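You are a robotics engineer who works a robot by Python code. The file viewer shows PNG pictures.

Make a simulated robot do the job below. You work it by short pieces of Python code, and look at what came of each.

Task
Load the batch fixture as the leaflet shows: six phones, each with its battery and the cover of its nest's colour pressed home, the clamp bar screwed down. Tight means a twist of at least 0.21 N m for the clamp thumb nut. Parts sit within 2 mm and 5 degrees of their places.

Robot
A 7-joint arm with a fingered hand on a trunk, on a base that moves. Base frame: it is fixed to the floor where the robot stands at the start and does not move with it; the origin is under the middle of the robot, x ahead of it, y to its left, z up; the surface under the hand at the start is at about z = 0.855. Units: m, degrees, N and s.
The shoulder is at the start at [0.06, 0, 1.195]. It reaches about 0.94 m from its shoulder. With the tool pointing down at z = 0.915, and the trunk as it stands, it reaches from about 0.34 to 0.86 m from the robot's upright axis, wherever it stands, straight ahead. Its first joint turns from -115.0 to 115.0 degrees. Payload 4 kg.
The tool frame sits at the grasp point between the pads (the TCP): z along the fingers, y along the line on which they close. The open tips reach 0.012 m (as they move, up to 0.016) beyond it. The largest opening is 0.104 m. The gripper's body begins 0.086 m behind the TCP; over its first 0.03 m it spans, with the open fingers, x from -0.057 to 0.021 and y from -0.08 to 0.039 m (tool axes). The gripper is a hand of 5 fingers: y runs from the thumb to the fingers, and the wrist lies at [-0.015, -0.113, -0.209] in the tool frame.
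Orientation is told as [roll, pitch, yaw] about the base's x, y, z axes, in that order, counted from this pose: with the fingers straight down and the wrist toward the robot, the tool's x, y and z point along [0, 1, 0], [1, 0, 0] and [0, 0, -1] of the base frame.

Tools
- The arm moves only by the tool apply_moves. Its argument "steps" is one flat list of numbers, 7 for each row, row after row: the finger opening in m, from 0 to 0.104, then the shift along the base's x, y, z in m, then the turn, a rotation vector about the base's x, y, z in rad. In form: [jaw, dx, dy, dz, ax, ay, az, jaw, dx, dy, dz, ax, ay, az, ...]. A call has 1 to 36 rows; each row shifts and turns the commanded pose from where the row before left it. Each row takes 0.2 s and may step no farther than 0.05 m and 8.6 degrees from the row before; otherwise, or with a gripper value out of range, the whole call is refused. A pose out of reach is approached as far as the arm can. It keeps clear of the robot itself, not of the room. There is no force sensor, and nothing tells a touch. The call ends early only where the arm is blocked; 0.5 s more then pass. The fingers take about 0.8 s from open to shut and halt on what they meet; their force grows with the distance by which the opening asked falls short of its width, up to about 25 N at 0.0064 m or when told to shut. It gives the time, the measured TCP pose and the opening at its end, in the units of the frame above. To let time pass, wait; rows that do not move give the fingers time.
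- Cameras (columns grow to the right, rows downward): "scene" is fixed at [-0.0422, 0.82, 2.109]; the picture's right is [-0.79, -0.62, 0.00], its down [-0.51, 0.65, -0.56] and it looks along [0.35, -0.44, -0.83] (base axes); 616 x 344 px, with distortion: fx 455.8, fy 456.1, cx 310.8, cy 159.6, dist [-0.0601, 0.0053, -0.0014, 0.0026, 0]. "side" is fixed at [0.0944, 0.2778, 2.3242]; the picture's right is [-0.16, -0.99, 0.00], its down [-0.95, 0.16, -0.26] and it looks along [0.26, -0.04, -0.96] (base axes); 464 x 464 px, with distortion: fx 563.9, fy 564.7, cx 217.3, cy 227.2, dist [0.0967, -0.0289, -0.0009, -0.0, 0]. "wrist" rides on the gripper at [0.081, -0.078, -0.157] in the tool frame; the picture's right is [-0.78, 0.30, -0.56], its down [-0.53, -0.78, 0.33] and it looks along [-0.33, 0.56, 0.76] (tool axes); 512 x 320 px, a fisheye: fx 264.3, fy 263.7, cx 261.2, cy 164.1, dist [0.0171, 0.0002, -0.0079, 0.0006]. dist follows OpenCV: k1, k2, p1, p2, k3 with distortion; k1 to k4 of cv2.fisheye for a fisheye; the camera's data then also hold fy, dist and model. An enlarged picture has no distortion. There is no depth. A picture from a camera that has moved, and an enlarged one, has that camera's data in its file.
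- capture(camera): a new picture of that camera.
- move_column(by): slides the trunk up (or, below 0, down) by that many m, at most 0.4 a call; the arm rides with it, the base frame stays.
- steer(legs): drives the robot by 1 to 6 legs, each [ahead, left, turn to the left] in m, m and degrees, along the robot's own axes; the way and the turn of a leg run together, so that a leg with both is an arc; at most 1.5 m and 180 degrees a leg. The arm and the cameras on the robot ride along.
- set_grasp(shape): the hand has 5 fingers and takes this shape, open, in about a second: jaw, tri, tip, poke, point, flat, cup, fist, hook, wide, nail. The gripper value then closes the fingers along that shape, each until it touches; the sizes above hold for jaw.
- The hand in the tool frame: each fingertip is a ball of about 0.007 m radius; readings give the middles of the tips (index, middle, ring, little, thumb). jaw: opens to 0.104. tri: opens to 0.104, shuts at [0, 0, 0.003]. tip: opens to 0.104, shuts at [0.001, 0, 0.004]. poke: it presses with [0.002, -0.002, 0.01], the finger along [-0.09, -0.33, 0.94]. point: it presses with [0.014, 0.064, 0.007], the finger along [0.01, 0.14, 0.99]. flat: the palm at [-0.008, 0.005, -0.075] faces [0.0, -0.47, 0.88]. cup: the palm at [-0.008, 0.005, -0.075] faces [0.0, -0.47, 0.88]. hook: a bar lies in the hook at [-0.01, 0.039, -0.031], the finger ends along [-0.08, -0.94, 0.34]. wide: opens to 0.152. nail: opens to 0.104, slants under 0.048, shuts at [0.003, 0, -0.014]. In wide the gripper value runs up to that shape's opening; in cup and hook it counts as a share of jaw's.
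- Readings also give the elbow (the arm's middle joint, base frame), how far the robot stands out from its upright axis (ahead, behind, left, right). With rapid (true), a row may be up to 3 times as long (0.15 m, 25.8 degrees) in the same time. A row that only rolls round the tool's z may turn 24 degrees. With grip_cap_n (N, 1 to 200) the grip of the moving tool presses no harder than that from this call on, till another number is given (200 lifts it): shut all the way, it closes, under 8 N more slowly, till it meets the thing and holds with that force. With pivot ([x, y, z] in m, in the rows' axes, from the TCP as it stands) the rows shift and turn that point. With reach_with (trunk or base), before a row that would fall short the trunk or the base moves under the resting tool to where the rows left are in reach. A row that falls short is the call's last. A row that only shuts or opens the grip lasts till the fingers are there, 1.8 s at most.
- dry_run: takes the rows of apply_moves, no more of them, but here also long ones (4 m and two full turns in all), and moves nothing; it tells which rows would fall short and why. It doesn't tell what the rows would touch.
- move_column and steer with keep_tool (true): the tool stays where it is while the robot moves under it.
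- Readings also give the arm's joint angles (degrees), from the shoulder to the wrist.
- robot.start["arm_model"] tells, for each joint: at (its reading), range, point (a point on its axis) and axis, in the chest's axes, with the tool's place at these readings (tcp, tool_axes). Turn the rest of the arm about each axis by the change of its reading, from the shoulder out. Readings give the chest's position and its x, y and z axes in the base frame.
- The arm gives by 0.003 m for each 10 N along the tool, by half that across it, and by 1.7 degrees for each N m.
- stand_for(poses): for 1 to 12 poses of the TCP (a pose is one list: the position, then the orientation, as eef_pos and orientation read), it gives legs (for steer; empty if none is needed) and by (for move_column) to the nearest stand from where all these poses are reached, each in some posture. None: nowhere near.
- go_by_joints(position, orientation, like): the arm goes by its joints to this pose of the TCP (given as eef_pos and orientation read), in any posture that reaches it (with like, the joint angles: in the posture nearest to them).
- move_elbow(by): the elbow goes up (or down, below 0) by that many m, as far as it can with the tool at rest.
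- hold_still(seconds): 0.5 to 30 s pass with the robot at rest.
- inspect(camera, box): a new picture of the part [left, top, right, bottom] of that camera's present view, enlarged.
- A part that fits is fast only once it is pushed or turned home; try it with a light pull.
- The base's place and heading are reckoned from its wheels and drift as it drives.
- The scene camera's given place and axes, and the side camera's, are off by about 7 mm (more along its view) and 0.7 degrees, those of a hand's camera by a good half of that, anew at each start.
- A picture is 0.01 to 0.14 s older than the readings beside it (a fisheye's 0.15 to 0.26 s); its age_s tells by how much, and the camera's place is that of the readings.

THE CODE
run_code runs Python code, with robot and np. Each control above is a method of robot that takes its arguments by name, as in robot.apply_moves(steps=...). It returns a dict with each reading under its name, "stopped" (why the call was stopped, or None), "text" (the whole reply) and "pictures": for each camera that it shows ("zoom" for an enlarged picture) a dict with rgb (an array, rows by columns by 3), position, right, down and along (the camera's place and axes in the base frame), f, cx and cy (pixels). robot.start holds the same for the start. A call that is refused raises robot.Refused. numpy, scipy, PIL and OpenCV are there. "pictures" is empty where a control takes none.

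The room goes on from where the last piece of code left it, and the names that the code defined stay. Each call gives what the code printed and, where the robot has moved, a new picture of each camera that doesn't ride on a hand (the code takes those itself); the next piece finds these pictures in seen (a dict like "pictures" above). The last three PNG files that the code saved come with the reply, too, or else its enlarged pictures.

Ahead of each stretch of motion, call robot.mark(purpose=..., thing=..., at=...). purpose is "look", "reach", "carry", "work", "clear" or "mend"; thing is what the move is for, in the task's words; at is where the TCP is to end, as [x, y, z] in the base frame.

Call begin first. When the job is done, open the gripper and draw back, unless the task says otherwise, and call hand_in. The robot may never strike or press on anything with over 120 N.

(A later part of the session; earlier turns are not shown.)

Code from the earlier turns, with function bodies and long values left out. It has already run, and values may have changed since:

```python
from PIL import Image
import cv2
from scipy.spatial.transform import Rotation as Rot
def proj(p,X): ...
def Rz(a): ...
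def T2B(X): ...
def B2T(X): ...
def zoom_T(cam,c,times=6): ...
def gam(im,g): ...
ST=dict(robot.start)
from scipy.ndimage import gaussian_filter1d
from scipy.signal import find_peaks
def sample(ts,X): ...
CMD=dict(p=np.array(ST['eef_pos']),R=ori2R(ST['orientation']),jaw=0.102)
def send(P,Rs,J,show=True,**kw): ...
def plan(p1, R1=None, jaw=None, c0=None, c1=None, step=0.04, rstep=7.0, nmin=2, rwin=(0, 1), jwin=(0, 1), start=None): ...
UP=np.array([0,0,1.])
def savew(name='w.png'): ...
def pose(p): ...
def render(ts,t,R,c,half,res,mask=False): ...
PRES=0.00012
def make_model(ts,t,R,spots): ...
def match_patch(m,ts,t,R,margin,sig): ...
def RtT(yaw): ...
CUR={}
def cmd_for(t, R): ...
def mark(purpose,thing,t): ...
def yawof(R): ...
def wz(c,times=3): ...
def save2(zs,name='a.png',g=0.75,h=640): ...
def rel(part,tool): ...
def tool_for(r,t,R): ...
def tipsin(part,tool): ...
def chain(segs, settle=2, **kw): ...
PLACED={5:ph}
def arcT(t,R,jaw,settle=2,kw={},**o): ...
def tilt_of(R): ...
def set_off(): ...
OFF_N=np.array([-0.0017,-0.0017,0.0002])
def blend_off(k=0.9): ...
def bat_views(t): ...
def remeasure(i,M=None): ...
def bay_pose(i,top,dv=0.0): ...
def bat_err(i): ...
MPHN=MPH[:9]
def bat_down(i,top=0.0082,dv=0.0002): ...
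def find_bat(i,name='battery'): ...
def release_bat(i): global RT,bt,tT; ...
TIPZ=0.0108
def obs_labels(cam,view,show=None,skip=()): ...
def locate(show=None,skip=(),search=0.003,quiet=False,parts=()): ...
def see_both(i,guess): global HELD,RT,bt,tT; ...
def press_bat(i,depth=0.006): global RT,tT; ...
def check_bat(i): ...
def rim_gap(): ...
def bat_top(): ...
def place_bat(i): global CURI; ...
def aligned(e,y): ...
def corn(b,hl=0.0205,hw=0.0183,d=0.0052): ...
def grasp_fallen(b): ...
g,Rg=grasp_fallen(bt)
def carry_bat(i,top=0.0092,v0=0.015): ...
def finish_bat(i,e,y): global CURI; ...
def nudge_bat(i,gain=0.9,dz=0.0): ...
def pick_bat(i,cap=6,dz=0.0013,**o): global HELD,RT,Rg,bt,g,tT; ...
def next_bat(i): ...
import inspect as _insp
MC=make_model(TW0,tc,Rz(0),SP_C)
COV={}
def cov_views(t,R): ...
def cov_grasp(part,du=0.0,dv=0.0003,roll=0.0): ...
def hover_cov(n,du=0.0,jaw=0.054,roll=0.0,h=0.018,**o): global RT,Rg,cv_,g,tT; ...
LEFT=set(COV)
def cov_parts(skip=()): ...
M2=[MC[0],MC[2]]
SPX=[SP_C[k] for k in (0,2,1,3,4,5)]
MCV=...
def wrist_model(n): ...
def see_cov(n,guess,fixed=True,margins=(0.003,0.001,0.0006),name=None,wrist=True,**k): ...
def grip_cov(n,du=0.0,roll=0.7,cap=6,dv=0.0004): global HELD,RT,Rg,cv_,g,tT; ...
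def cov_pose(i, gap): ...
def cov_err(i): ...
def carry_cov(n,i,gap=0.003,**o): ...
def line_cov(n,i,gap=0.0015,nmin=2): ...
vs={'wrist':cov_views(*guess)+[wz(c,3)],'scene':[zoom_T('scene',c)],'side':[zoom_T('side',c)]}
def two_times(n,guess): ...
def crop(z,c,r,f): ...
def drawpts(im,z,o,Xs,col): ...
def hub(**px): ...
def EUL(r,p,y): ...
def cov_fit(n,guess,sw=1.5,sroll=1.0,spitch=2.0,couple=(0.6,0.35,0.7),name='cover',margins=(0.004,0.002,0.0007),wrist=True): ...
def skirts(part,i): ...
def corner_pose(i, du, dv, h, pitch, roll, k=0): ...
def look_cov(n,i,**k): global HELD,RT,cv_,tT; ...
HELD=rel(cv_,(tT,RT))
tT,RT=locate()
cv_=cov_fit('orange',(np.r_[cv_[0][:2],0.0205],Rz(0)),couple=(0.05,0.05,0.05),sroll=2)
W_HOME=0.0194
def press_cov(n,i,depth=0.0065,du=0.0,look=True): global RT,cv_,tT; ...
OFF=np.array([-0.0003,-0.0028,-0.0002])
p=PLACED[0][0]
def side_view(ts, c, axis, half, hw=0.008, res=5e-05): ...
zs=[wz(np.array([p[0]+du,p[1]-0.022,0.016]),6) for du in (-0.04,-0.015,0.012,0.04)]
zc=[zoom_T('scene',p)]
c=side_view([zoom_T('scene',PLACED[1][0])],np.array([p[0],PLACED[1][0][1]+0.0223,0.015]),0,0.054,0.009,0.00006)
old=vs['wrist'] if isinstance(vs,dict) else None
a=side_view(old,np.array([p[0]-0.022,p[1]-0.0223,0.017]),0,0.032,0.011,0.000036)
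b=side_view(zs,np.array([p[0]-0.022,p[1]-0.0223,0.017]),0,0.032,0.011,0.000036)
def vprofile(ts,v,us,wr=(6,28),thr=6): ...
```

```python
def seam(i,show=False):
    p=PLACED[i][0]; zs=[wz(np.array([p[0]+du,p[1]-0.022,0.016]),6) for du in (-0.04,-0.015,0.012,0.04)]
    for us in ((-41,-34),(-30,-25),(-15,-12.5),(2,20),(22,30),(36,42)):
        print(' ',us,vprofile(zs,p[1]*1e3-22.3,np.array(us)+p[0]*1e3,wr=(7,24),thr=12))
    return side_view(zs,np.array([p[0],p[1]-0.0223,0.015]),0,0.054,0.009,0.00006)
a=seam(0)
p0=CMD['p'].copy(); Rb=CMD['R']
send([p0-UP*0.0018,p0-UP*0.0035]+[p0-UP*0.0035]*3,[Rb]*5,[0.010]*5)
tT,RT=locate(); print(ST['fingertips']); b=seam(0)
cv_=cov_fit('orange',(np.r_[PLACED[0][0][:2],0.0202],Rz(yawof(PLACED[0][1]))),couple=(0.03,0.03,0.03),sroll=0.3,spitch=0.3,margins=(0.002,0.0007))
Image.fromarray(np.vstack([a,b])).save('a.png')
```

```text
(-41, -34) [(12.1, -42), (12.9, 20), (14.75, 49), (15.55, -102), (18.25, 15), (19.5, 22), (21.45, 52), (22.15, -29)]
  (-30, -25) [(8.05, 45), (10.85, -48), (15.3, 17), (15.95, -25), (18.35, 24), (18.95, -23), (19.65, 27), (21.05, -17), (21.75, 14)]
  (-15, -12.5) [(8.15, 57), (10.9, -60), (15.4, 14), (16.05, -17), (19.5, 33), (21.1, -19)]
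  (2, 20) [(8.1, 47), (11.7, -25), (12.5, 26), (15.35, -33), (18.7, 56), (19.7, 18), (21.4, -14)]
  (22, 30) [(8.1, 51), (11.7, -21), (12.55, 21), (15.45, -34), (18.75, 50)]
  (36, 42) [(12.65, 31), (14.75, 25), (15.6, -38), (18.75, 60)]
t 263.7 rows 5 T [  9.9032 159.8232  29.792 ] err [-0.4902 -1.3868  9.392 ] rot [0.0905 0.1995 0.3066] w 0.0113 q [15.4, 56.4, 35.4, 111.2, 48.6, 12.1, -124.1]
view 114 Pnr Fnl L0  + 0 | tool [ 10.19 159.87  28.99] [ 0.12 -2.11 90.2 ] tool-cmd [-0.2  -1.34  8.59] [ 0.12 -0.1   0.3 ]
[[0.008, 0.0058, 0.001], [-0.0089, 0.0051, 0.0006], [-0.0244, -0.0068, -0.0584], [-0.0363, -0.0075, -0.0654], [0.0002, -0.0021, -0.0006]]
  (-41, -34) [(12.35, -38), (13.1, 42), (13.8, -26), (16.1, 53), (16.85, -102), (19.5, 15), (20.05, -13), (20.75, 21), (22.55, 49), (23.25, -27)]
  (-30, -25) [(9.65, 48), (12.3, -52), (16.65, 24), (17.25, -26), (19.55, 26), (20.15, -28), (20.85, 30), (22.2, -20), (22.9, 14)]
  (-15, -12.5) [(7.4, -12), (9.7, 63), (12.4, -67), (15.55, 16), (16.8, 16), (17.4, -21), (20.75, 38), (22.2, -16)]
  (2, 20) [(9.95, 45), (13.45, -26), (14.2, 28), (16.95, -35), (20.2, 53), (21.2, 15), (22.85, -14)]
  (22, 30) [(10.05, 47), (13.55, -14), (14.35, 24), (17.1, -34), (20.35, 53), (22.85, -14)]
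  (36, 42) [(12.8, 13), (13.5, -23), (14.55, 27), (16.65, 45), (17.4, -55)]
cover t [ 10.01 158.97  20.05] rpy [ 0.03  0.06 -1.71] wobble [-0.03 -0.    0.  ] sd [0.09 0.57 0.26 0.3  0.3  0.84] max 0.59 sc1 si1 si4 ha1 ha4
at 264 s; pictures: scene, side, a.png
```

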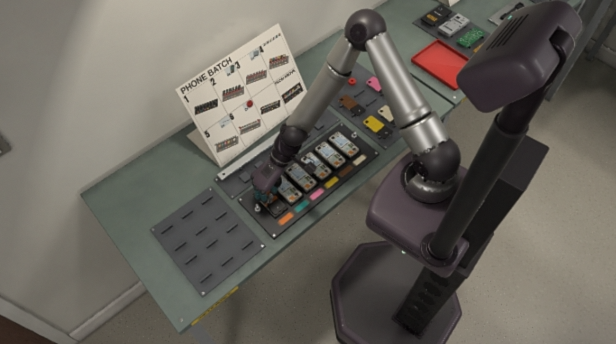

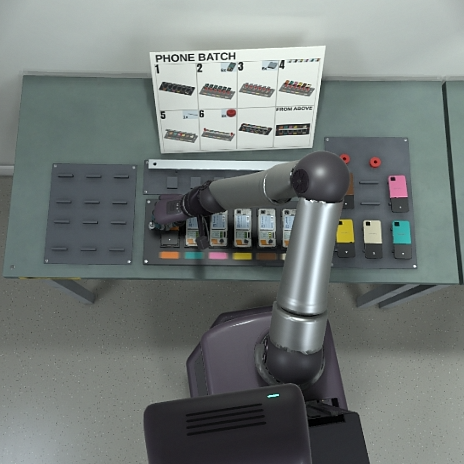

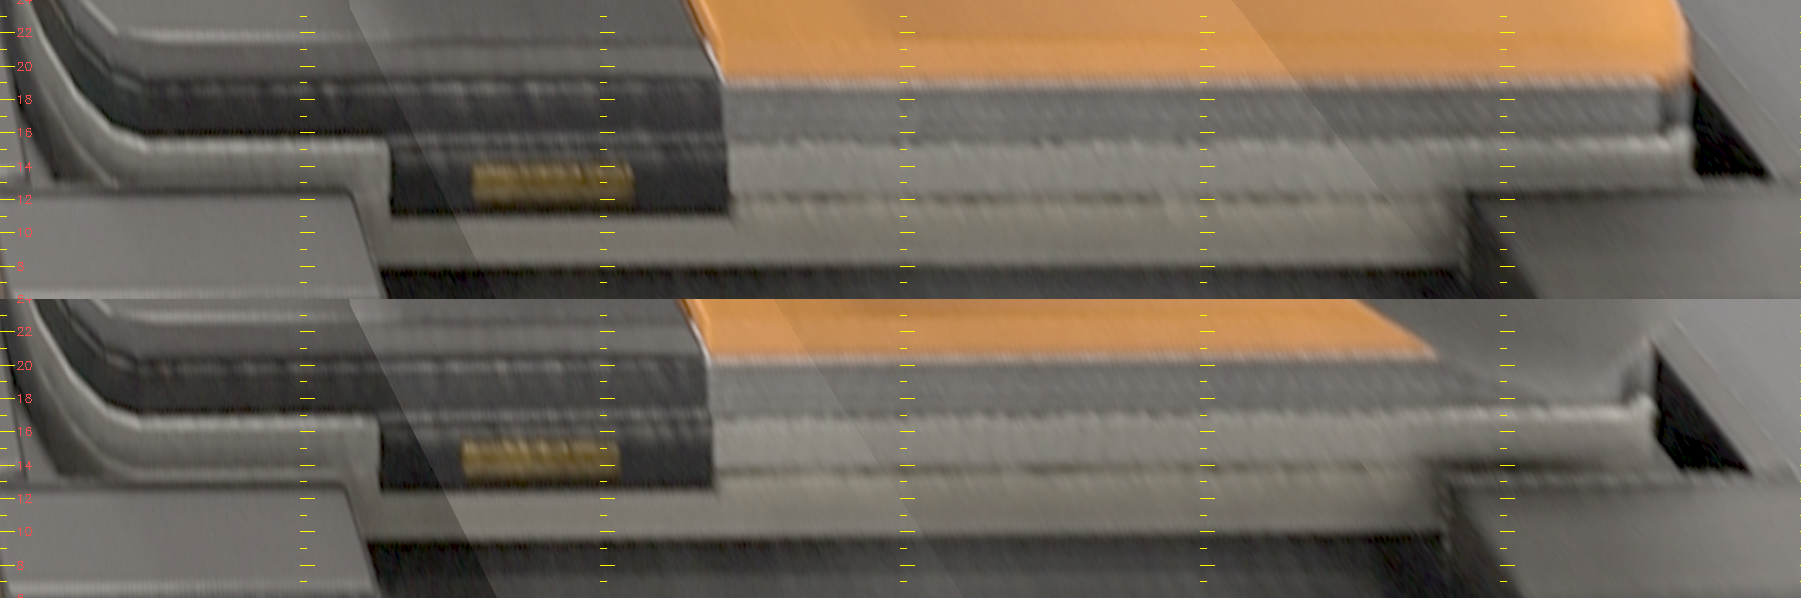

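```python
H_COV=0.005; W_HOME=0.0202
OFF_C=np.array([0.0001,-0.0019,-0.0003])
def hover_cov(n,du=0.0,jaw=0.054,roll=1.0,h=0.016,**o):
    global g,Rg,cv_,tT,RT,OFF
    OFF=OFF_C; set_off(); g,Rg=cov_grasp(COV[n],du,roll=roll)
    mark('reach',n+' cover',g)
    arcT(g+[0,0,h],Rg,jaw,settle=4,**o)
    tT,RT=locate(parts=cov_parts()); wrist_model(n); cv_=cov_fit(n,COV[n],couple=(0.03,0.03,0.03),sw=0.3,sroll=0.2,spitch=0.2,margins=(0.002,0.0007)); tipsin(cv_,(tT,RT)); print('cover known at',COV[n][0]*1e3)
def cov_parts(skip=()):
    out=[]; 
    for n in LEFT:
        if n in skip: continue
        for m in M2: out.append(([m],COV[n],m['c']))
    return out
_loc=_insp.getsource(locate).replace("        zs=[wz(t+Rp@c,4)]; pw,Rw=pose(P)","        q=proj(P,T2B(t+Rp@c))[0]\n        if not (20<q[0]<492 and 15<q[1]<305): continue\n        zs=[wz(t+Rp@c,4)]; pw,Rw=pose(P)")
exec(_loc)
def check_cov(n,i):
    a=cov_fit(n,(np.r_[PLACED[i][0][:2],W_HOME],Rz(yawof(PLACED[i][1]))),couple=(0.01,0.01,0.01),sroll=1,spitch=1,margins=(0.002,0.0007),wrist=False,name='check '+n); return a
hover_cov('teal',v0=0.025,h0=0.07,h1=0.05,v1=0.015,jwin=(0.25,0.75))
c0=check_cov('orange',0); remeasure(1,MPHN)
savew('w.png'); save2([zoom_T('scene',PLACED[0][0]),zoom_T('side',PLACED[0][0])],'a.png',g=0.6)
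```

```text
t 269.1 rows 23 T [ -14.401  -449.3811   26.692 ] err [ 0.763  -1.5855  1.3384] rot [ 0.3994 -0.1008 -0.0645] w 0.0525 q [67.6, 63.9, 5.9, 72.6, 17.0, 76.1, -152.3]
view 115 Ffr Fnr Cnl Cnr  + 4 | tool [ -14.16 -451.8    26.15] [ 0.01 -1.31 89.63] tool-cmd [ 1.  -4.   0.8] [ 0.01 -0.31 -0.03]
triangle, logo offsets [([-0.13, 0.17], 0.48), ([-0.21, 0.15], -0.19)]
cover t [ -15.25 -449.9     8.12] rpy [ 0.02  0.19 -0.17] wobble [-0.01  0.   -0.  ] sd [0.05 0.07 0.12 0.19 0.14 0.1 ] max 0.24 sc1 sc3 sc4 sc5 si1 si3 si4 si5 ha1 ha2 ha3 ha4 ha5
tips in part [array([-7.1, 32.4, 15.1]), array([10.6, 31.9, 15.2]), array([  1.9, -36.7,  14.5])] 0.0525
cover known at [ -15.0652 -449.9763    7.9485]
check orange t [ 10.47 160.14  20.29] rpy [-0.69  0.26  0.08] wobble [-0. -0. -0.] sd [0.13 0.07 0.31 0.88 0.28 0.1 ] max 0.3 sc0 sc1 sc3 sc4 sc5 si0 si1 si3 si4 si5
phone1 t [ 9.77 95.34 18.38] rpy [0.02 0.03 0.03] n 16 ['sc', 'si'] med/max 0.09 0.31 sd [0.07 0.11 0.17] [0.1  0.1  0.18]
at 269 s; pictures: scene, side, w.png, a.png
```

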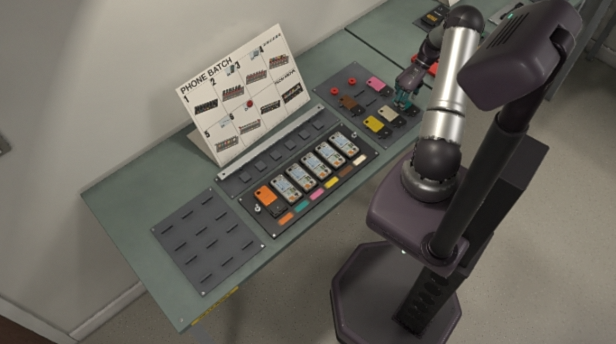

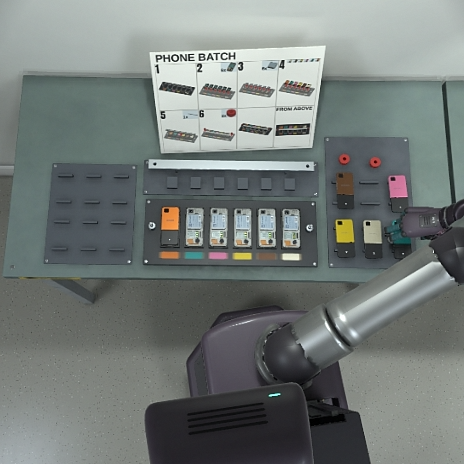

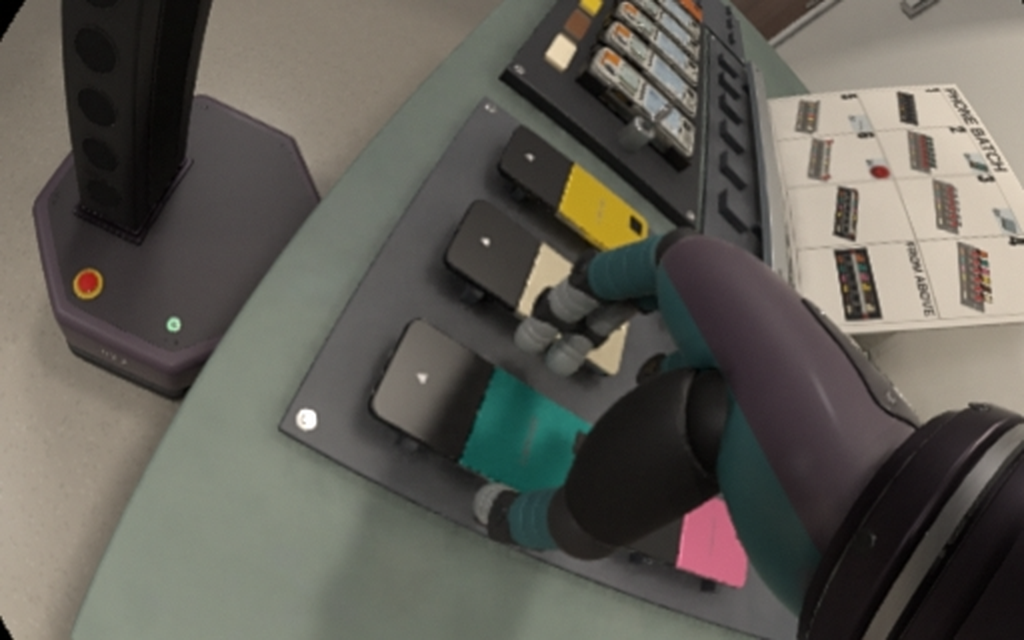

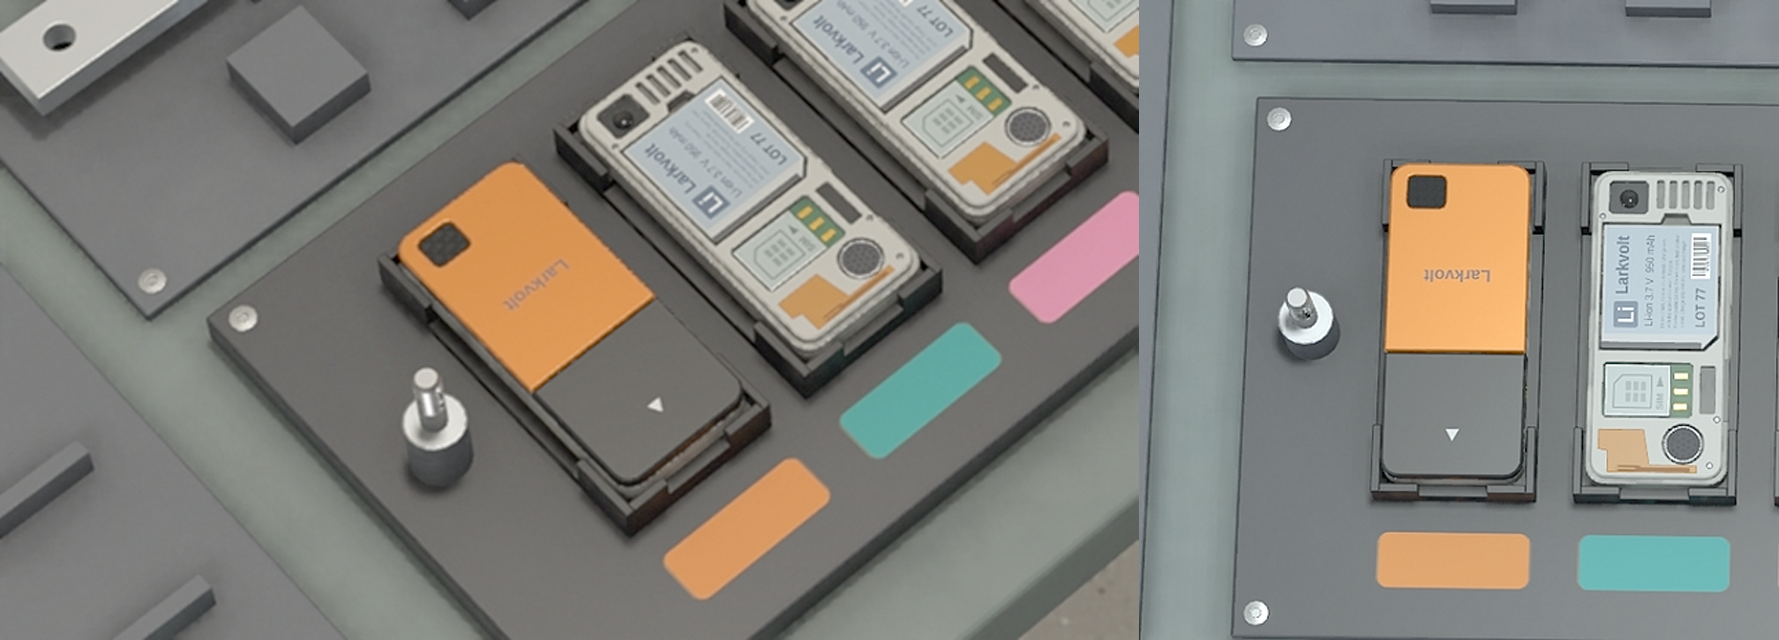

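```python
def wrist_model(n):
    vs=cov_views(*COV[n]); a=match_patch(M2[1],vs,*COV[n],0.002,0.00025)
    print('triangle offset',np.round(a[0][:2]*1e3,2),round(float(a[1]),2))
    MCV[n]['hand']=[MC[0]]+make_model(vs,COV[n][0]+COV[n][1]@a[0],COV[n][1],SPX[1:])
wrist_model('teal')
def grip_cov(n,du=0.0,roll=1.0,cap=10,dv=0.0003,dw=0.0003):
    global g,Rg,cv_,tT,RT,HELD
    blend_off(0.9)
    g,Rg=cov_grasp(COV[n],du,dv=dv,roll=roll); g=g+[0,0,dw]; p,Rb=cmd_for(g,Rg); jaw=CMD['jaw']
    P,Rs,J=plan(p,Rb,jaw,step=0.008,rwin=(0,0.6))
    send(P+[p]*5,Rs+[Rb]*5,J+[jaw,jaw,0.0,0.0,0.0],grip_cap_n=cap)
    tT,RT=locate(parts=cov_parts(skip=(n,))); cv_=cov_fit(n,COV[n]); HELD=rel(cv_,(tT,RT)); tipsin(cv_,(tT,RT)); print('held',HELD[0]*1e3)
grip_cov('teal')
save2([wz(cv_[0],3.5),zoom_T('scene',cv_[0])],'a.png',g=0.6)
```

```text
triangle offset [-0.07 -0.04] 0.98
t 271.6 rows 8 T [ -14.9133 -448.7585    8.992 ] err [ 0.7454 -1.1733 -0.3544] rot [ 0.0077  0.0079 -0.1751] w 0.0396 q [66.8, 65.3, 4.6, 72.7, 17.8, 74.2, -153.4]
view 116 Ffr Fnr Cnl Cnr  + 3 | tool [ -14.94 -449.66    9.6 ] [ 0.05 -0.7  89.65] tool-cmd [ 0.71 -2.07  0.25] [ 0.06 -0.   -0.02]
cover t [ -15.6  -450.83    8.42] rpy [ 0.09  0.77 -1.48] wobble [-0.05 -0.07 -0.01] sd [0.09 0.35 0.26 0.97 0.39 0.52] max 0.24 sc1 sc3 sc4 sc5 si1 si3 si4 si5 ha1 ha3 ha4 ha5
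tips in part [array([-9. , 27. , -2.7]), array([ 7.9, 26.8, -2.5]), array([  1. , -28. ,  -1.9])] 0.0396
held [ 0.6463 -1.1867  1.1623]
at 272 s; pictures: scene, side, a.png
```

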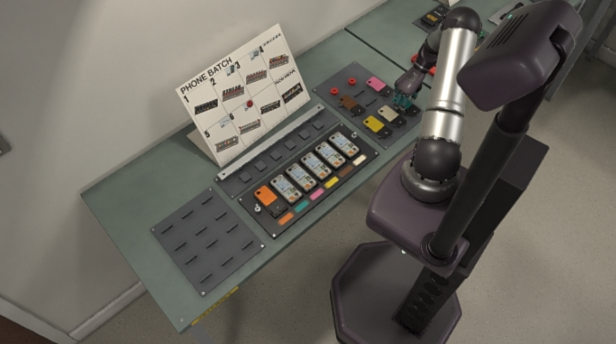

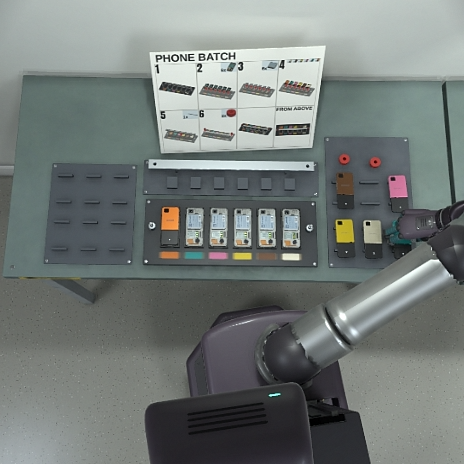

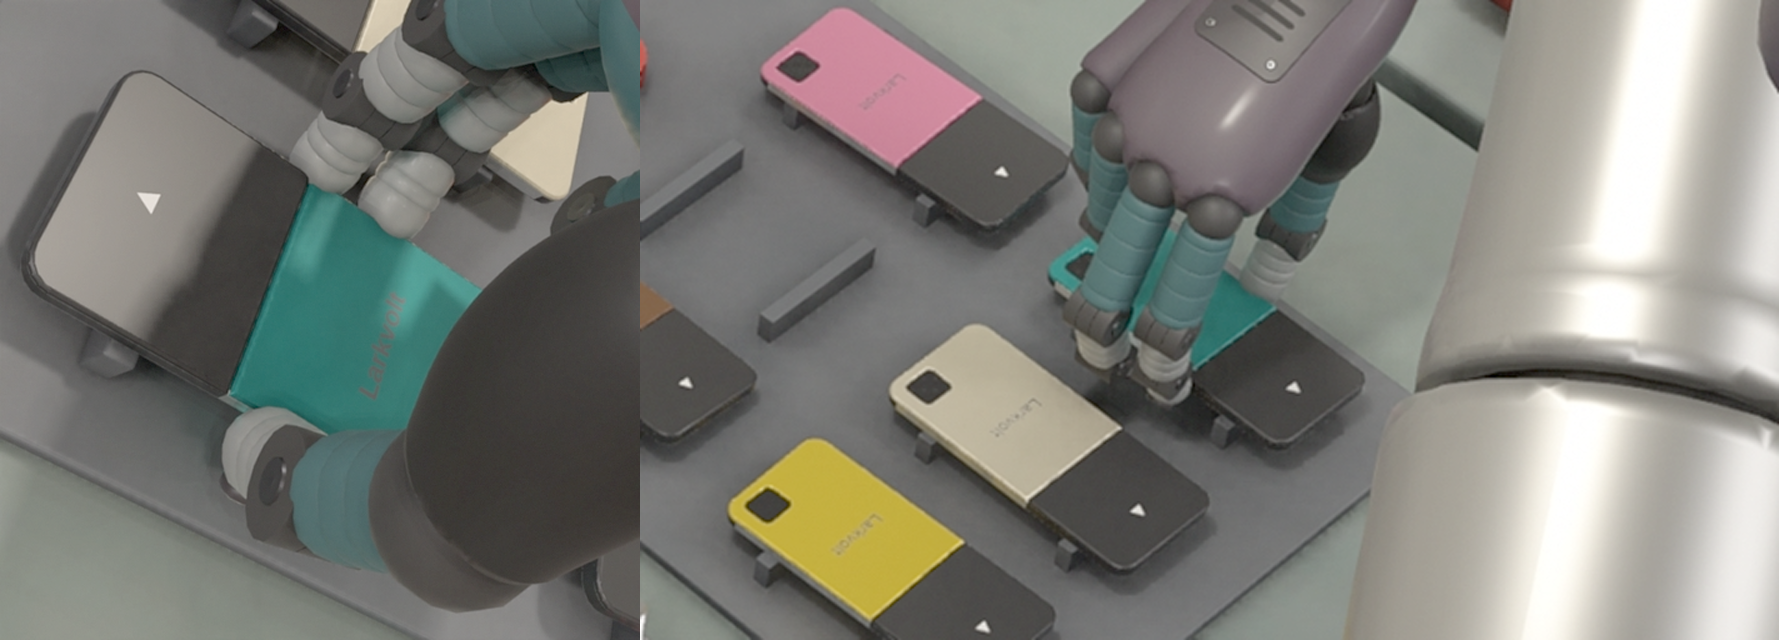

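```python
def featw(im,sig,w):
    g=np.log(im.astype(np.float32)+12)@np.array(w,np.float32); return cv2.GaussianBlur(g,(0,0),sig/PRES)
def match_patch(m,ts,t,R,margin,sig):
    k=int(round(margin/PRES)); H,W=m['im'].shape[:2]; w=m.get('wts',(0.15,0.35,0.5))
    im,ok=render(ts,t,R,m['c'],((H//2+k)*PRES,(W//2+k)*PRES),PRES,mask=True)
    if ok.mean()<0.9: return None
    r=cv2.matchTemplate(featw(im,sig,w),featw(m['im'],max(sig,0.0002),w),cv2.TM_CCOEFF_NORMED)
    yy,xx=np.mgrid[-k:k+1,-k:k+1]; r2=r-0.02*(yy**2+xx**2)/k**2
    iy,ix=np.unravel_index(np.argmax(r2),r.shape)
    if iy in (0,2*k) or ix in (0,2*k): return None
    sub=lambda a,b,c_:np.clip((a-c_)/(2*(a-2*b+c_)-1e-12),-1,1)
    return np.array([-(iy-k+sub(*r[iy-1:iy+2,ix]))*PRES,-(ix-k+sub(*r[iy,ix-1:ix+2]))*PRES,0]),r[iy,ix]
WTS={'teal':(1,-0.5,-0.5),'orange':(-1,0,1),'pink':(-1,0.7,-0.2),'yellow':(-0.5,-0.5,1),'brown':(-1,0,1),'cream':(0.5,0.35,0.15)}
def set_wts(n):
    for k,M in MCV[n].items():
        for m in M:
            if abs(m['c'][0]-0.0143)<1e-4:
                m['wts']=WTS[n]; g_=featw(m['im'],0.00025,WTS[n]); gy,gx=np.gradient(g_); S=np.array([[(gy*gy).sum(),(gy*gx).sum()],[(gy*gx).sum(),(gx*gx).sum()]])
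                ev,U=np.linalg.eigh(S/np.linalg.eigvalsh(S)[1]); m['L']=(U*np.sqrt(np.maximum(ev,0.2))).T
for n in MCV: set_wts(n)
cv_=cov_fit('teal',cv_); HELD=rel(cv_,(tT,RT)); tipsin(cv_,(tT,RT))
HOOK=dict(du=-1.2,dv=-1.2,pitch=-1.0,roll=2.4,k=2)
def carry_cov(n,i,h=2.0,hook=None,**o):
    global OFF
    hk=hook or HOOK; OFF=OFF_N; set_off()
    t1,R1=tool_for(HELD,*corner_pose(i,h=h,**hk))
    mark('carry',n+' cover onto its phone',tool_for(HELD,*cov_pose(i,-0.003))[0])
    arcT(t1,R1,0.0,settle=4,**{'first':0.005,'acc':0.012,**o}); LEFT.discard(n)
    look_cov(n,i)
OFF_N=np.array([-0.0003,-0.002,0.0])
carry_cov('teal',1,v0=0.02,v1=0.02,h0=0.07,h1=0.06)
save2([wz(cv_[0]+[-0.015,0,0],3.5),zoom_T('scene',cv_[0])],'a.png',g=0.6)
```

```text
cover t [ -15.61 -450.5     8.91] rpy [ 0.79 -0.22 -1.03] wobble [-0.05  0.05 -0.03] sd [0.1  0.13 0.21 0.67 0.26 0.2 ] max 0.28 sc1 sc3 sc4 sc5 si1 si3 si4 si5 ha1 ha2 ha3 ha4 ha5
tips in part [array([-8.8, 26.7, -3.3]), array([ 8.1, 26.3, -3.4]), array([  0.8, -28.3,  -2.1])] 0.0396
t 277.1 rows 22 T [10.5168 95.1013 27.992 ] err [ 1.1178 -1.64    0.3826] rot [0.2974 0.0543 0.0516] w 0.0395 q [25.5, 55.1, 34.6, 115.9, 48.9, 15.6, -133.5]
view 117 Pnr Fnl L0 L1 L2  + 0 | tool [ 9.66 96.1  28.08] [-0.63 -2.58 90.79] tool-cmd [ 0.27 -0.65  0.47] [ 0.12 -0.28  0.14]
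cover t [10.38 95.24 26.85] rpy [ 1.9  -0.47  1.28] wobble [ 0.33  0.46 -0.48] sd [0.11 0.15 0.23 0.68 0.24 0.22] max 0.19 sc1 sc3 sc4 sc5 si1 si3 si4 si5 ha1 ha2 ha3 ha4 ha5
tips in part [array([-9.5, 27. , -2.5]), array([ 8.5, 27.2, -3.6]), array([ -0.2, -27.8,  -2.4])] 0.0395
  skirt (dv|du, height): farR +1.0/+3.3 farL +1.0/+4.7 nearR -0.9/+2.6 nearL -0.9/+4.0 far +0.6/+4.1 near +0.7/+3.2
at 277 s; pictures: scene, side, a.png
```

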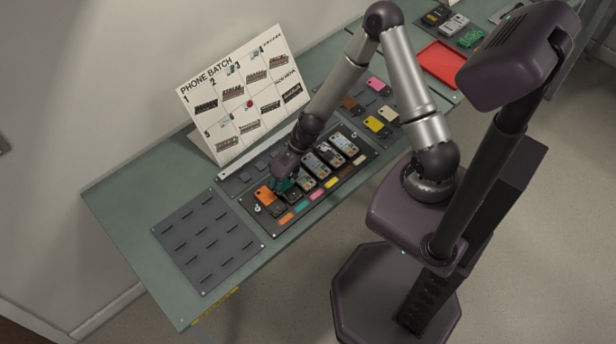

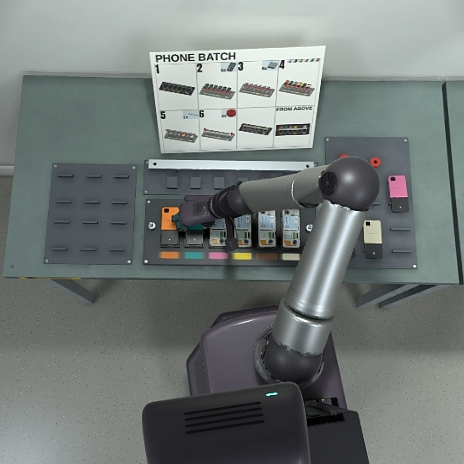

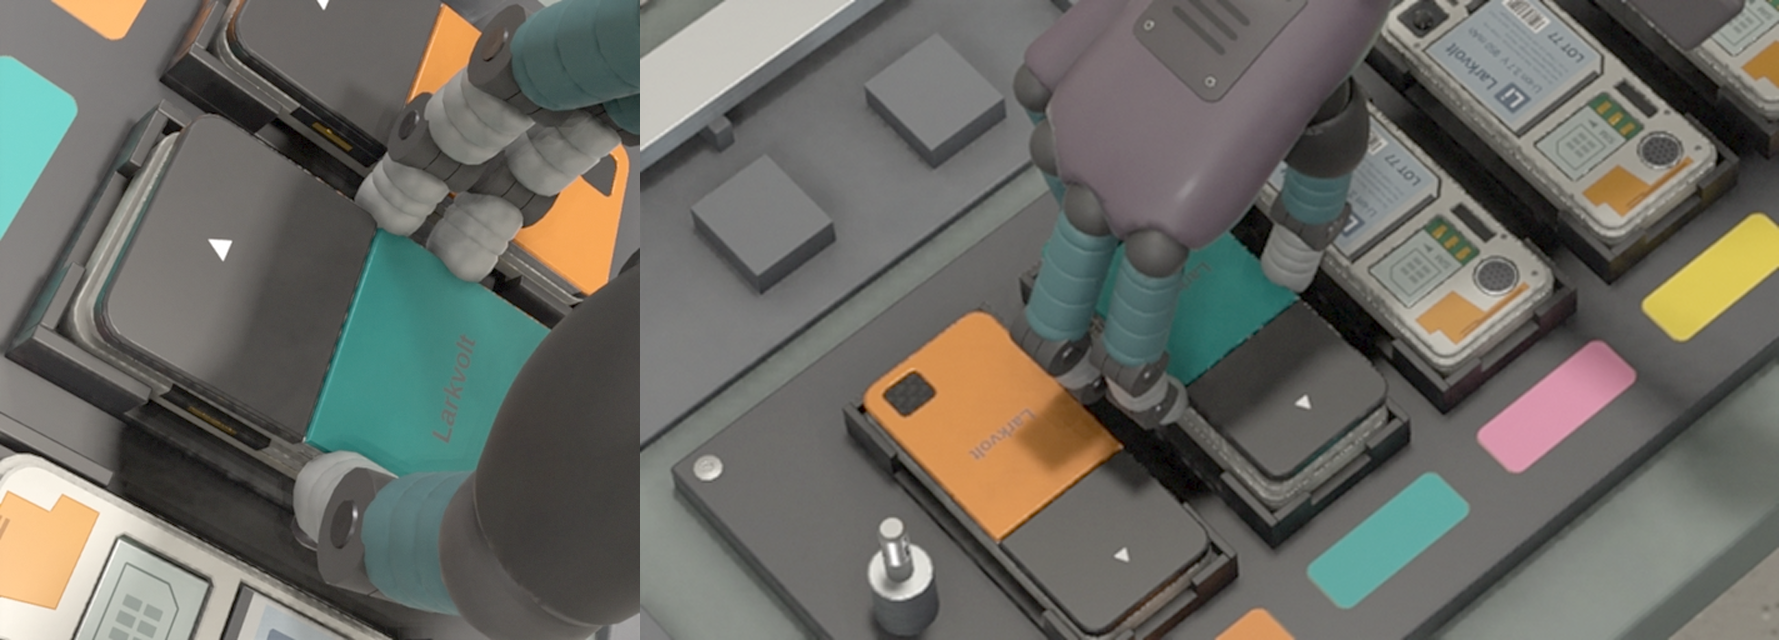

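```python
p=PLACED[0][0]+[0.0004,0.0007,0]; zs=[wz(np.array([p[0]+du,p[1]-0.022,0.016]),6) for du in (-0.03,)]
for us in ((-41,-34),(-30,-25),(-15,-12.5)): print('orange seam',us,vprofile(zs,p[1]*1e3-22.3,np.array(us)+p[0]*1e3,wr=(7,24),thr=10))
def smooth_held(k=0.5):
    # the grip wobbles about a mean: take the middle between the last look and that mean
    r,Q=HELD; e=Rot.from_matrix(RtT(90)@Q).as_euler('xyz',degrees=True); d=RtT(90)@r
    e[2]*=1-k; d[0]=(1-k)*d[0]+k*(0.0002-GDU)
    return RtT(90).T@d,RtT(90).T@EUL(*e)
GDU=0.0
def seat_cov(n,i,steps=None,k=2):
    H=smooth_held(); blend_off(0.6)
    steps=steps or [((-1.4,-1.4,0.8,-1.0,2.4),2),((-1.4,-1.4,-1.5,-1.0,2.4),2),((0.5,0.7,-1.7,-1.0,2.4),3),((0.4,0.9,-1.9,0.0,2.0),2),((0.2,0.4,-2.5,0.0,0.0),3)]
    chain([(*tool_for(H,*corner_pose(i,*s,k=k)),0.0,dict(nmin=m)) for s,m in steps],settle=4)
    look_cov(n,i)
seat_cov('teal',1)
save2([wz(cv_[0]+[-0.015,0,0],3.5),zoom_T('scene',cv_[0])],'a.png',g=0.6)
```

```text
orange seam (-41, -34) [(8.7, 110), (9.35, -63), (11.55, -12), (12.0, 49), (12.45, -58), (12.95, 12), (14.9, 105), (15.55, -185), (18.3, 22), (18.75, -22), (19.45, 47), (20.25, 72), (20.9, -48)]
orange seam (-30, -25) [(7.9, 50), (10.95, -53), (14.0, -10), (15.15, 60), (15.7, -62), (18.35, 26), (18.85, -29), (19.55, 34), (20.25, 46), (20.9, -15)]
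orange seam (-15, -12.5) [(7.95, 42), (11.0, -42), (15.4, 17), (15.9, -18), (18.9, -10), (19.5, 10), (20.7, 39)]
t 280.3 rows 16 T [10.7881 97.0752 23.292 ] err [ 1.3661 -1.0282  1.6263] rot [ 0.1037 -0.3983  0.1302] w 0.0394 q [23.3, 54.8, 33.6, 115.8, 49.2, 13.8, -131.7]
view 118 Pnr Fnl L0 L1 L2  + 0 | tool [ 9.25 96.29 22.4 ] [-0.71 -0.58 89.89] tool-cmd [-0.17 -1.81  0.74] [-0.4  -0.18  0.22]
cover t [ 9.78 95.41 21.12] rpy [-0.27 -0.66 -0.5 ] wobble [ 0.01  0.21 -0.01] sd [0.11 0.14 0.23 0.63 0.24 0.2 ] max 0.19 sc1 sc3 sc4 sc5 si1 si3 si4 si5 ha1 ha2 ha3 ha4 ha5
tips in part [array([-9.8, 26.9, -2.3]), array([ 8.2, 27.3, -3.4]), array([ -0.1, -28.1,  -2.1])] 0.0394
  skirt (dv|du, height): farR -0.4/-1.5 farL -0.4/-1.7 nearR +0.5/-2.5 nearL +0.5/-2.7 far +0.1/-1.5 near +0.1/-2.7
at 280 s; pictures: scene, side, a.png
```

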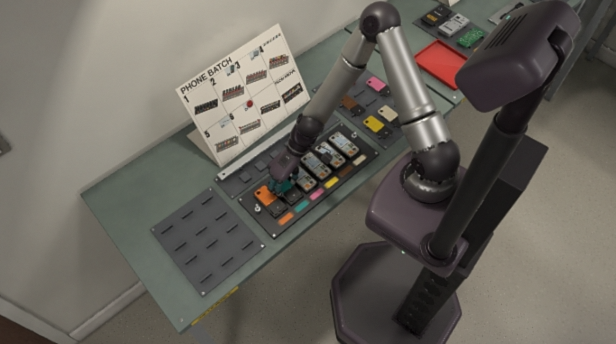

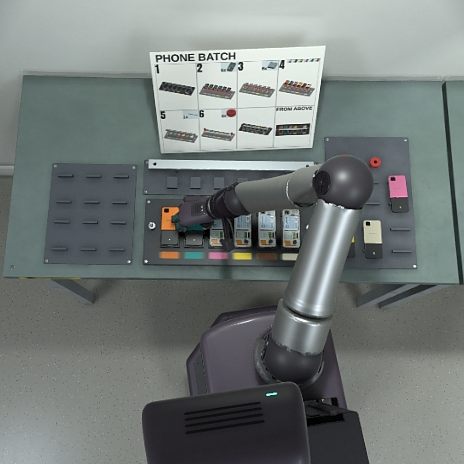

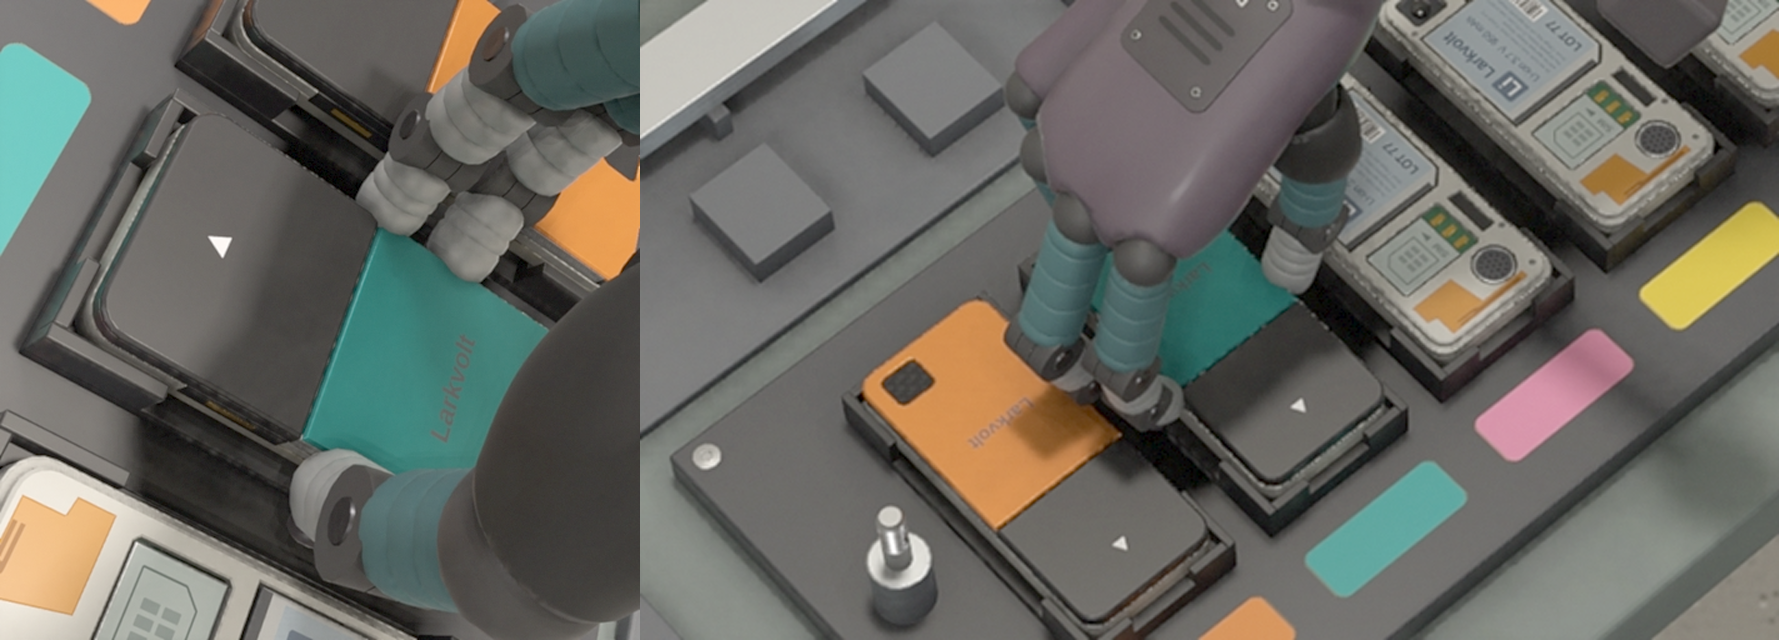

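```python
def release_cov(n,i,jaw=0.048):
    global tT,RT,cv_
    mark('clear',n+' cover on its phone',tT+[0,0,0.012])
    send([CMD['p']]*4,[CMD['R']]*4,[0.044,0.044,jaw,jaw])
    tT,RT=locate(); cv_=cov_fit(n,(np.r_[cv_[0][:2],0.0207],Rz(yawof(cv_[1]))),couple=(0.05,0.05,0.05),sroll=1,name='released'); skirts(cv_,i)
release_cov('teal',1)
a=seam(1)
press_cov('teal',1,depth=0.006)
b=seam(1)
Image.fromarray(np.vstack([a,b])).save('a.png')
```

```text
t 281.7 rows 4 T [10.8386 96.7795 23.392 ] err [ 1.4166 -1.324   1.7263] rot [ 0.2037 -0.3988  0.1298] w 0.0479 q [23.3, 54.8, 33.6, 115.8, 49.2, 13.8, -131.8]
view 119 Pnr Fnl L0 L1 L2  + 0 | tool [ 9.28 96.01 22.44] [-0.71 -0.59 89.85] tool-cmd [-0.14 -2.1   0.77] [-0.4  -0.19  0.18]
released t [ 9.67 95.33 20.01] rpy [ 0.04  0.   -0.47] wobble [-0.02  0.02 -0.01] sd [0.07 0.08 0.15 0.62 0.18 0.12] max 0.24 sc1 sc3 sc4 sc5 si1 si3 si4 si5 ha1 ha2 ha3 ha4 ha5
  skirt (dv|du, height): farR -0.4/-3.2 farL -0.4/-3.2 nearR +0.4/-3.2 nearL +0.4/-3.2 far -0.1/-3.2 near -0.1/-3.2
  (-41, -34) [(12.15, -52), (13.0, 22), (14.95, 68), (15.8, -121), (18.5, 17), (19.75, 24), (21.75, 56), (22.4, -19)]
  (-30, -25) [(8.25, 44), (11.0, -47), (16.0, -15), (18.35, 20), (19.0, -18), (19.65, 21), (21.8, 16)]
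  (-15, -12.5) [(8.35, 41), (11.0, -46), (19.35, 22), (21.45, 16)]
  (2, 20) [(17.15, -31), (18.75, -17), (21.2, 14)]
  (22, 30) []
  (36, 42) []
t 284.9 rows 13 T [ 9.4224 97.349  31.592 ] err [-0.6436  1.014   6.592 ] rot [0.3007 0.0966 0.0036] w 0.0106 q [24.5, 54.2, 34.0, 115.7, 48.6, 16.3, -131.1]
view 120 Pnr Fnl L0 L1 L2  + 0 | tool [ 9.46 96.6  30.96] [ 0.03 -2.33 90.  ] tool-cmd [-0.61  0.27  5.96] [ 0.02 -0.33  0.1 ]
[[0.0071, 0.0127, 0.0036], [-0.0089, 0.0124, 0.0028], [-0.0241, -0.0073, -0.0546], [-0.0368, -0.0072, -0.0619], [-0.0004, -0.0087, 0.002]]
cover t [ 9.71 96.39 18.75] rpy [-0.07  2.08  0.92] wobble [-0.  0. -0.] sd [0.06 0.4  0.28 0.5  0.41 0.61] max 0.42 sc1 sc3 sc4 sc5 si1 si4 si5 ha1 ha4 ha5
  (-41, -34) [(12.15, -49), (13.85, 19), (15.15, 70), (16.25, -129), (18.95, 16), (19.5, -15), (20.2, 23), (22.1, 54), (22.8, -21)]
  (-30, -25) [(8.4, 43), (11.1, -47), (15.75, 14), (16.45, -15), (18.85, 21), (19.45, -23), (20.15, 25), (21.55, -16), (22.25, 13)]
  (-15, -12.5) [(8.45, 52), (11.15, -56), (14.35, 13), (15.75, 12), (16.35, -12), (19.8, 32), (21.35, -16)]
  (2, 20) [(8.5, 44), (11.4, 12), (12.2, -14), (14.8, 17), (15.55, -39), (18.7, 44), (19.35, -15), (19.9, 13)]
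  (22, 30) [(8.55, 55), (14.75, 12), (15.5, -30), (18.55, 35)]
  (36, 42) [(12.8, 28), (14.5, 24), (15.4, -14), (18.4, 41)]
at 285 s; pictures: scene, side, a.png
```

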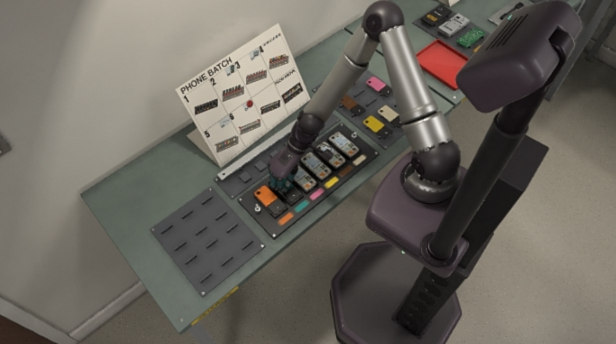

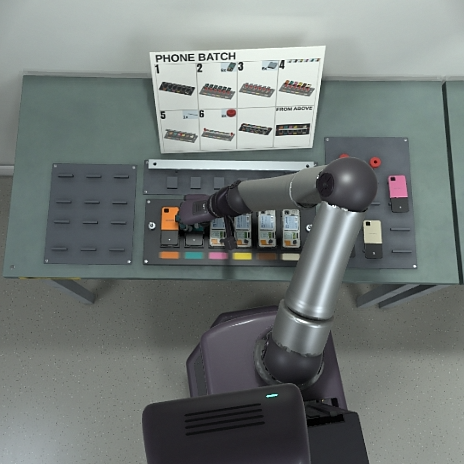

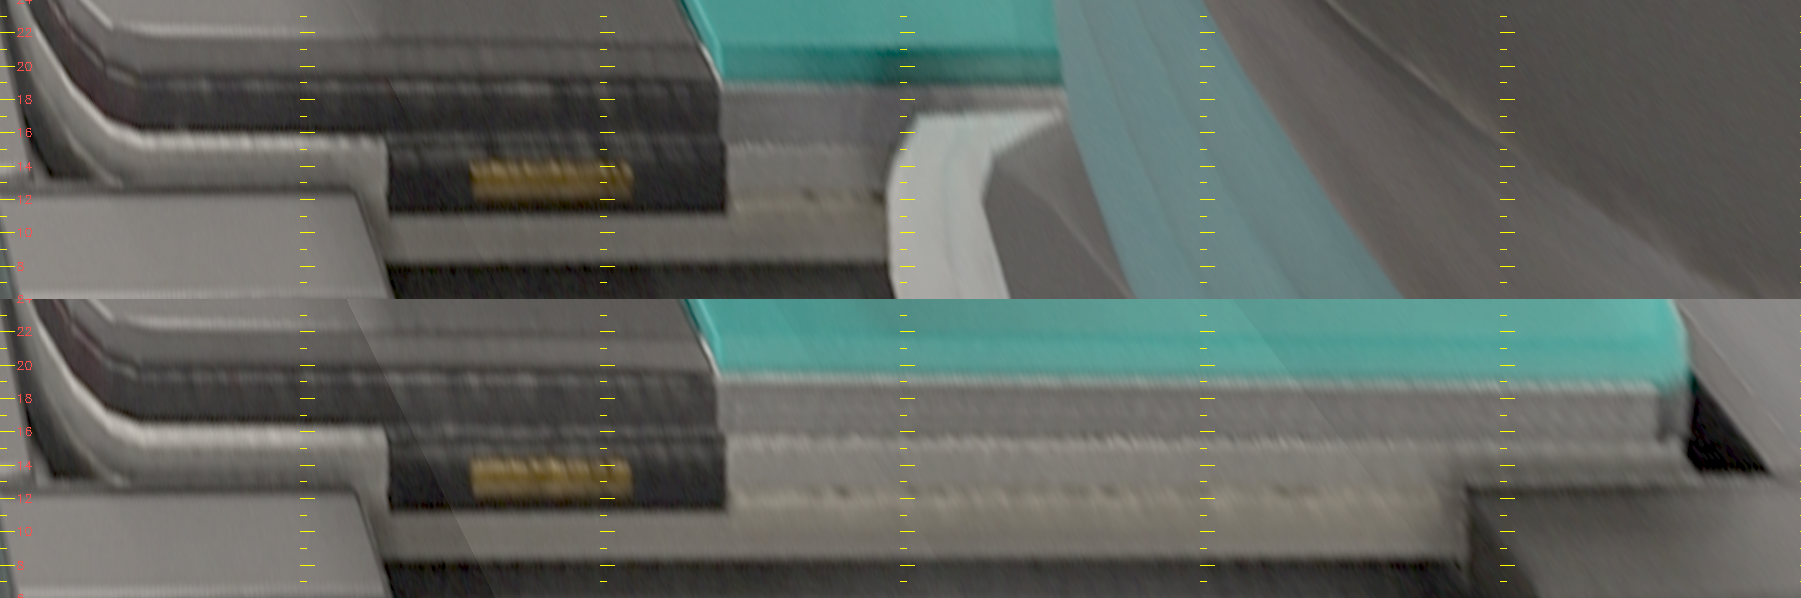

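```python
OFF=np.array([-0.0004,-0.0012,0.0003]); set_off()
c=np.r_[PLACED[1][0][:2],0]+[0,0.0006,0]; Rq=EUL(1.0,0,0)@RtT(90); wg=0.0201+0.0036-0.0011
mark('work','try the teal cover with a light pull',c+[0,0,wg+0.003])
W=[(0.029,0.010),(0.034,0.010),(0.037,0.024),(0.037,0.040),(0.035,0.050),(0.031,0.050),(0.026,0.050),(wg,0.050),(wg,0.050)]
P=[];Rs=[]
for w_,j in W:
    p_,Rb=cmd_for(c+[0,0,w_],Rq); P.append(p_); Rs.append(Rb)
send(P+[P[-1]]*3,Rs+[Rb]*3,[j for _,j in W]+[0.0]*3,grip_cap_n=5)
tT,RT=locate(); cv_=cov_fit('teal',(np.r_[PLACED[1][0][:2],0.0201],Rz(-0.4)),couple=(0.05,0.05,0.05),sroll=0.5,spitch=0.5); tipsin(cv_,(tT,RT)); a=seam(1)
p0=CMD['p'].copy()
send([p0+UP*0.0015,p0+UP*0.003]+[p0+UP*0.003]*4,[Rb]*6,[0.0]*6)
tT,RT=locate(); cv_=cov_fit('teal',(cv_[0]+[0,0,0.0025],cv_[1])); tipsin(cv_,(tT,RT)); b=seam(1)
Image.fromarray(np.vstack([a,b])).save('a.png'); save2([wz(cv_[0]+[-0.015,0,0],3.5),zoom_T('scene',cv_[0])],'b.png',g=0.6)
```

```text
t 288.7 rows 12 T [10.7813 94.7407 22.692 ] err [ 0.6153 -2.3943  0.392 ] rot [ 0.1998 -0.0986 -0.002 ] w 0.0408 q [22.9, 54.6, 32.5, 115.4, 50.2, 15.7, -132.6]
view 121 Pnr Fnl L0 L1 L2  + 0 | tool [ 9.98 95.34 22.99] [-0.05 -1.13 90.01] tool-cmd [-0.18 -1.8   0.69] [-0.04 -0.13  0.11]
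cover t [ 9.77 95.5  20.24] rpy [ 0.02 -0.01 -0.47] wobble [-0.06  0.02 -0.01] sd [0.07 0.08 0.14 0.43 0.17 0.11] max 0.32 sc1 sc3 sc4 sc5 si1 si3 si4 si5 ha1 ha2 ha3 ha4 ha5
tips in part [array([-7.2, 27.5, -1.4]), array([ 8.1, 28.6, -1.3]), array([  0.4, -27.9,  -0.3])] 0.0408
  (-41, -34) [(12.25, -46), (13.05, 20), (15.15, 60), (16.3, -118), (19.0, 16), (19.6, -14), (20.3, 20), (22.2, 52), (22.85, -19)]
  (-30, -25) [(8.3, 36), (11.05, -42), (15.65, 12), (16.4, -12), (18.95, 24), (19.55, -26), (20.25, 22), (22.25, 18)]
  (-15, -12.5) [(8.3, 46), (11.05, -48), (15.75, 16), (16.35, -12), (19.9, 23), (21.95, 16)]
  (2, 20) []
  (22, 30) []
  (36, 42) []
t 290.2 rows 6 T [10.644  96.1375 24.692 ] err [ 0.478  -0.9975 -0.608 ] rot [ 0.1998 -0.0986 -0.002 ] w 0.0409 q [22.8, 54.0, 32.5, 115.5, 50.2, 15.9, -132.3]
view 122 Pnr Fnl L0 L1 L2  + 0 | tool [ 9.64 95.86 25.31] [-0.01 -1.16 90.03] tool-cmd [-0.52 -1.27  0.01] [-0.   -0.16  0.13]
cover t [ 9.55 95.91 22.05] rpy [ 0.48  0.02 -0.42] wobble [-0.03  0.18  0.08] sd [0.1  0.14 0.22 0.63 0.23 0.2 ] max 0.2 sc1 sc3 sc4 sc5 si1 si3 si4 si5 ha1 ha2 ha3 ha4 ha5
tips in part [array([-7.3, 27.6, -1.1]), array([ 8. , 28.7, -1. ]), array([  0.7, -29.4,   0.3])] 0.0409
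  (-41, -34) [(12.25, -47), (15.0, 38), (18.1, 60), (19.2, -130), (21.85, 18), (22.4, -17), (23.1, 22)]
  (-30, -25) [(11.5, 49), (14.1, -51), (18.05, -15), (18.75, 12), (19.45, -13), (21.7, 21), (22.3, -21), (23.0, 23)]
  (-15, -12.5) [(11.5, 48), (14.15, -50), (17.35, 12), (18.15, -13), (18.75, 17), (19.3, -12), (22.7, 20)]
  (2, 20) []
  (22, 30) []
  (36, 42) []
at 290 s; pictures: scene, side, a.png, b.png
```

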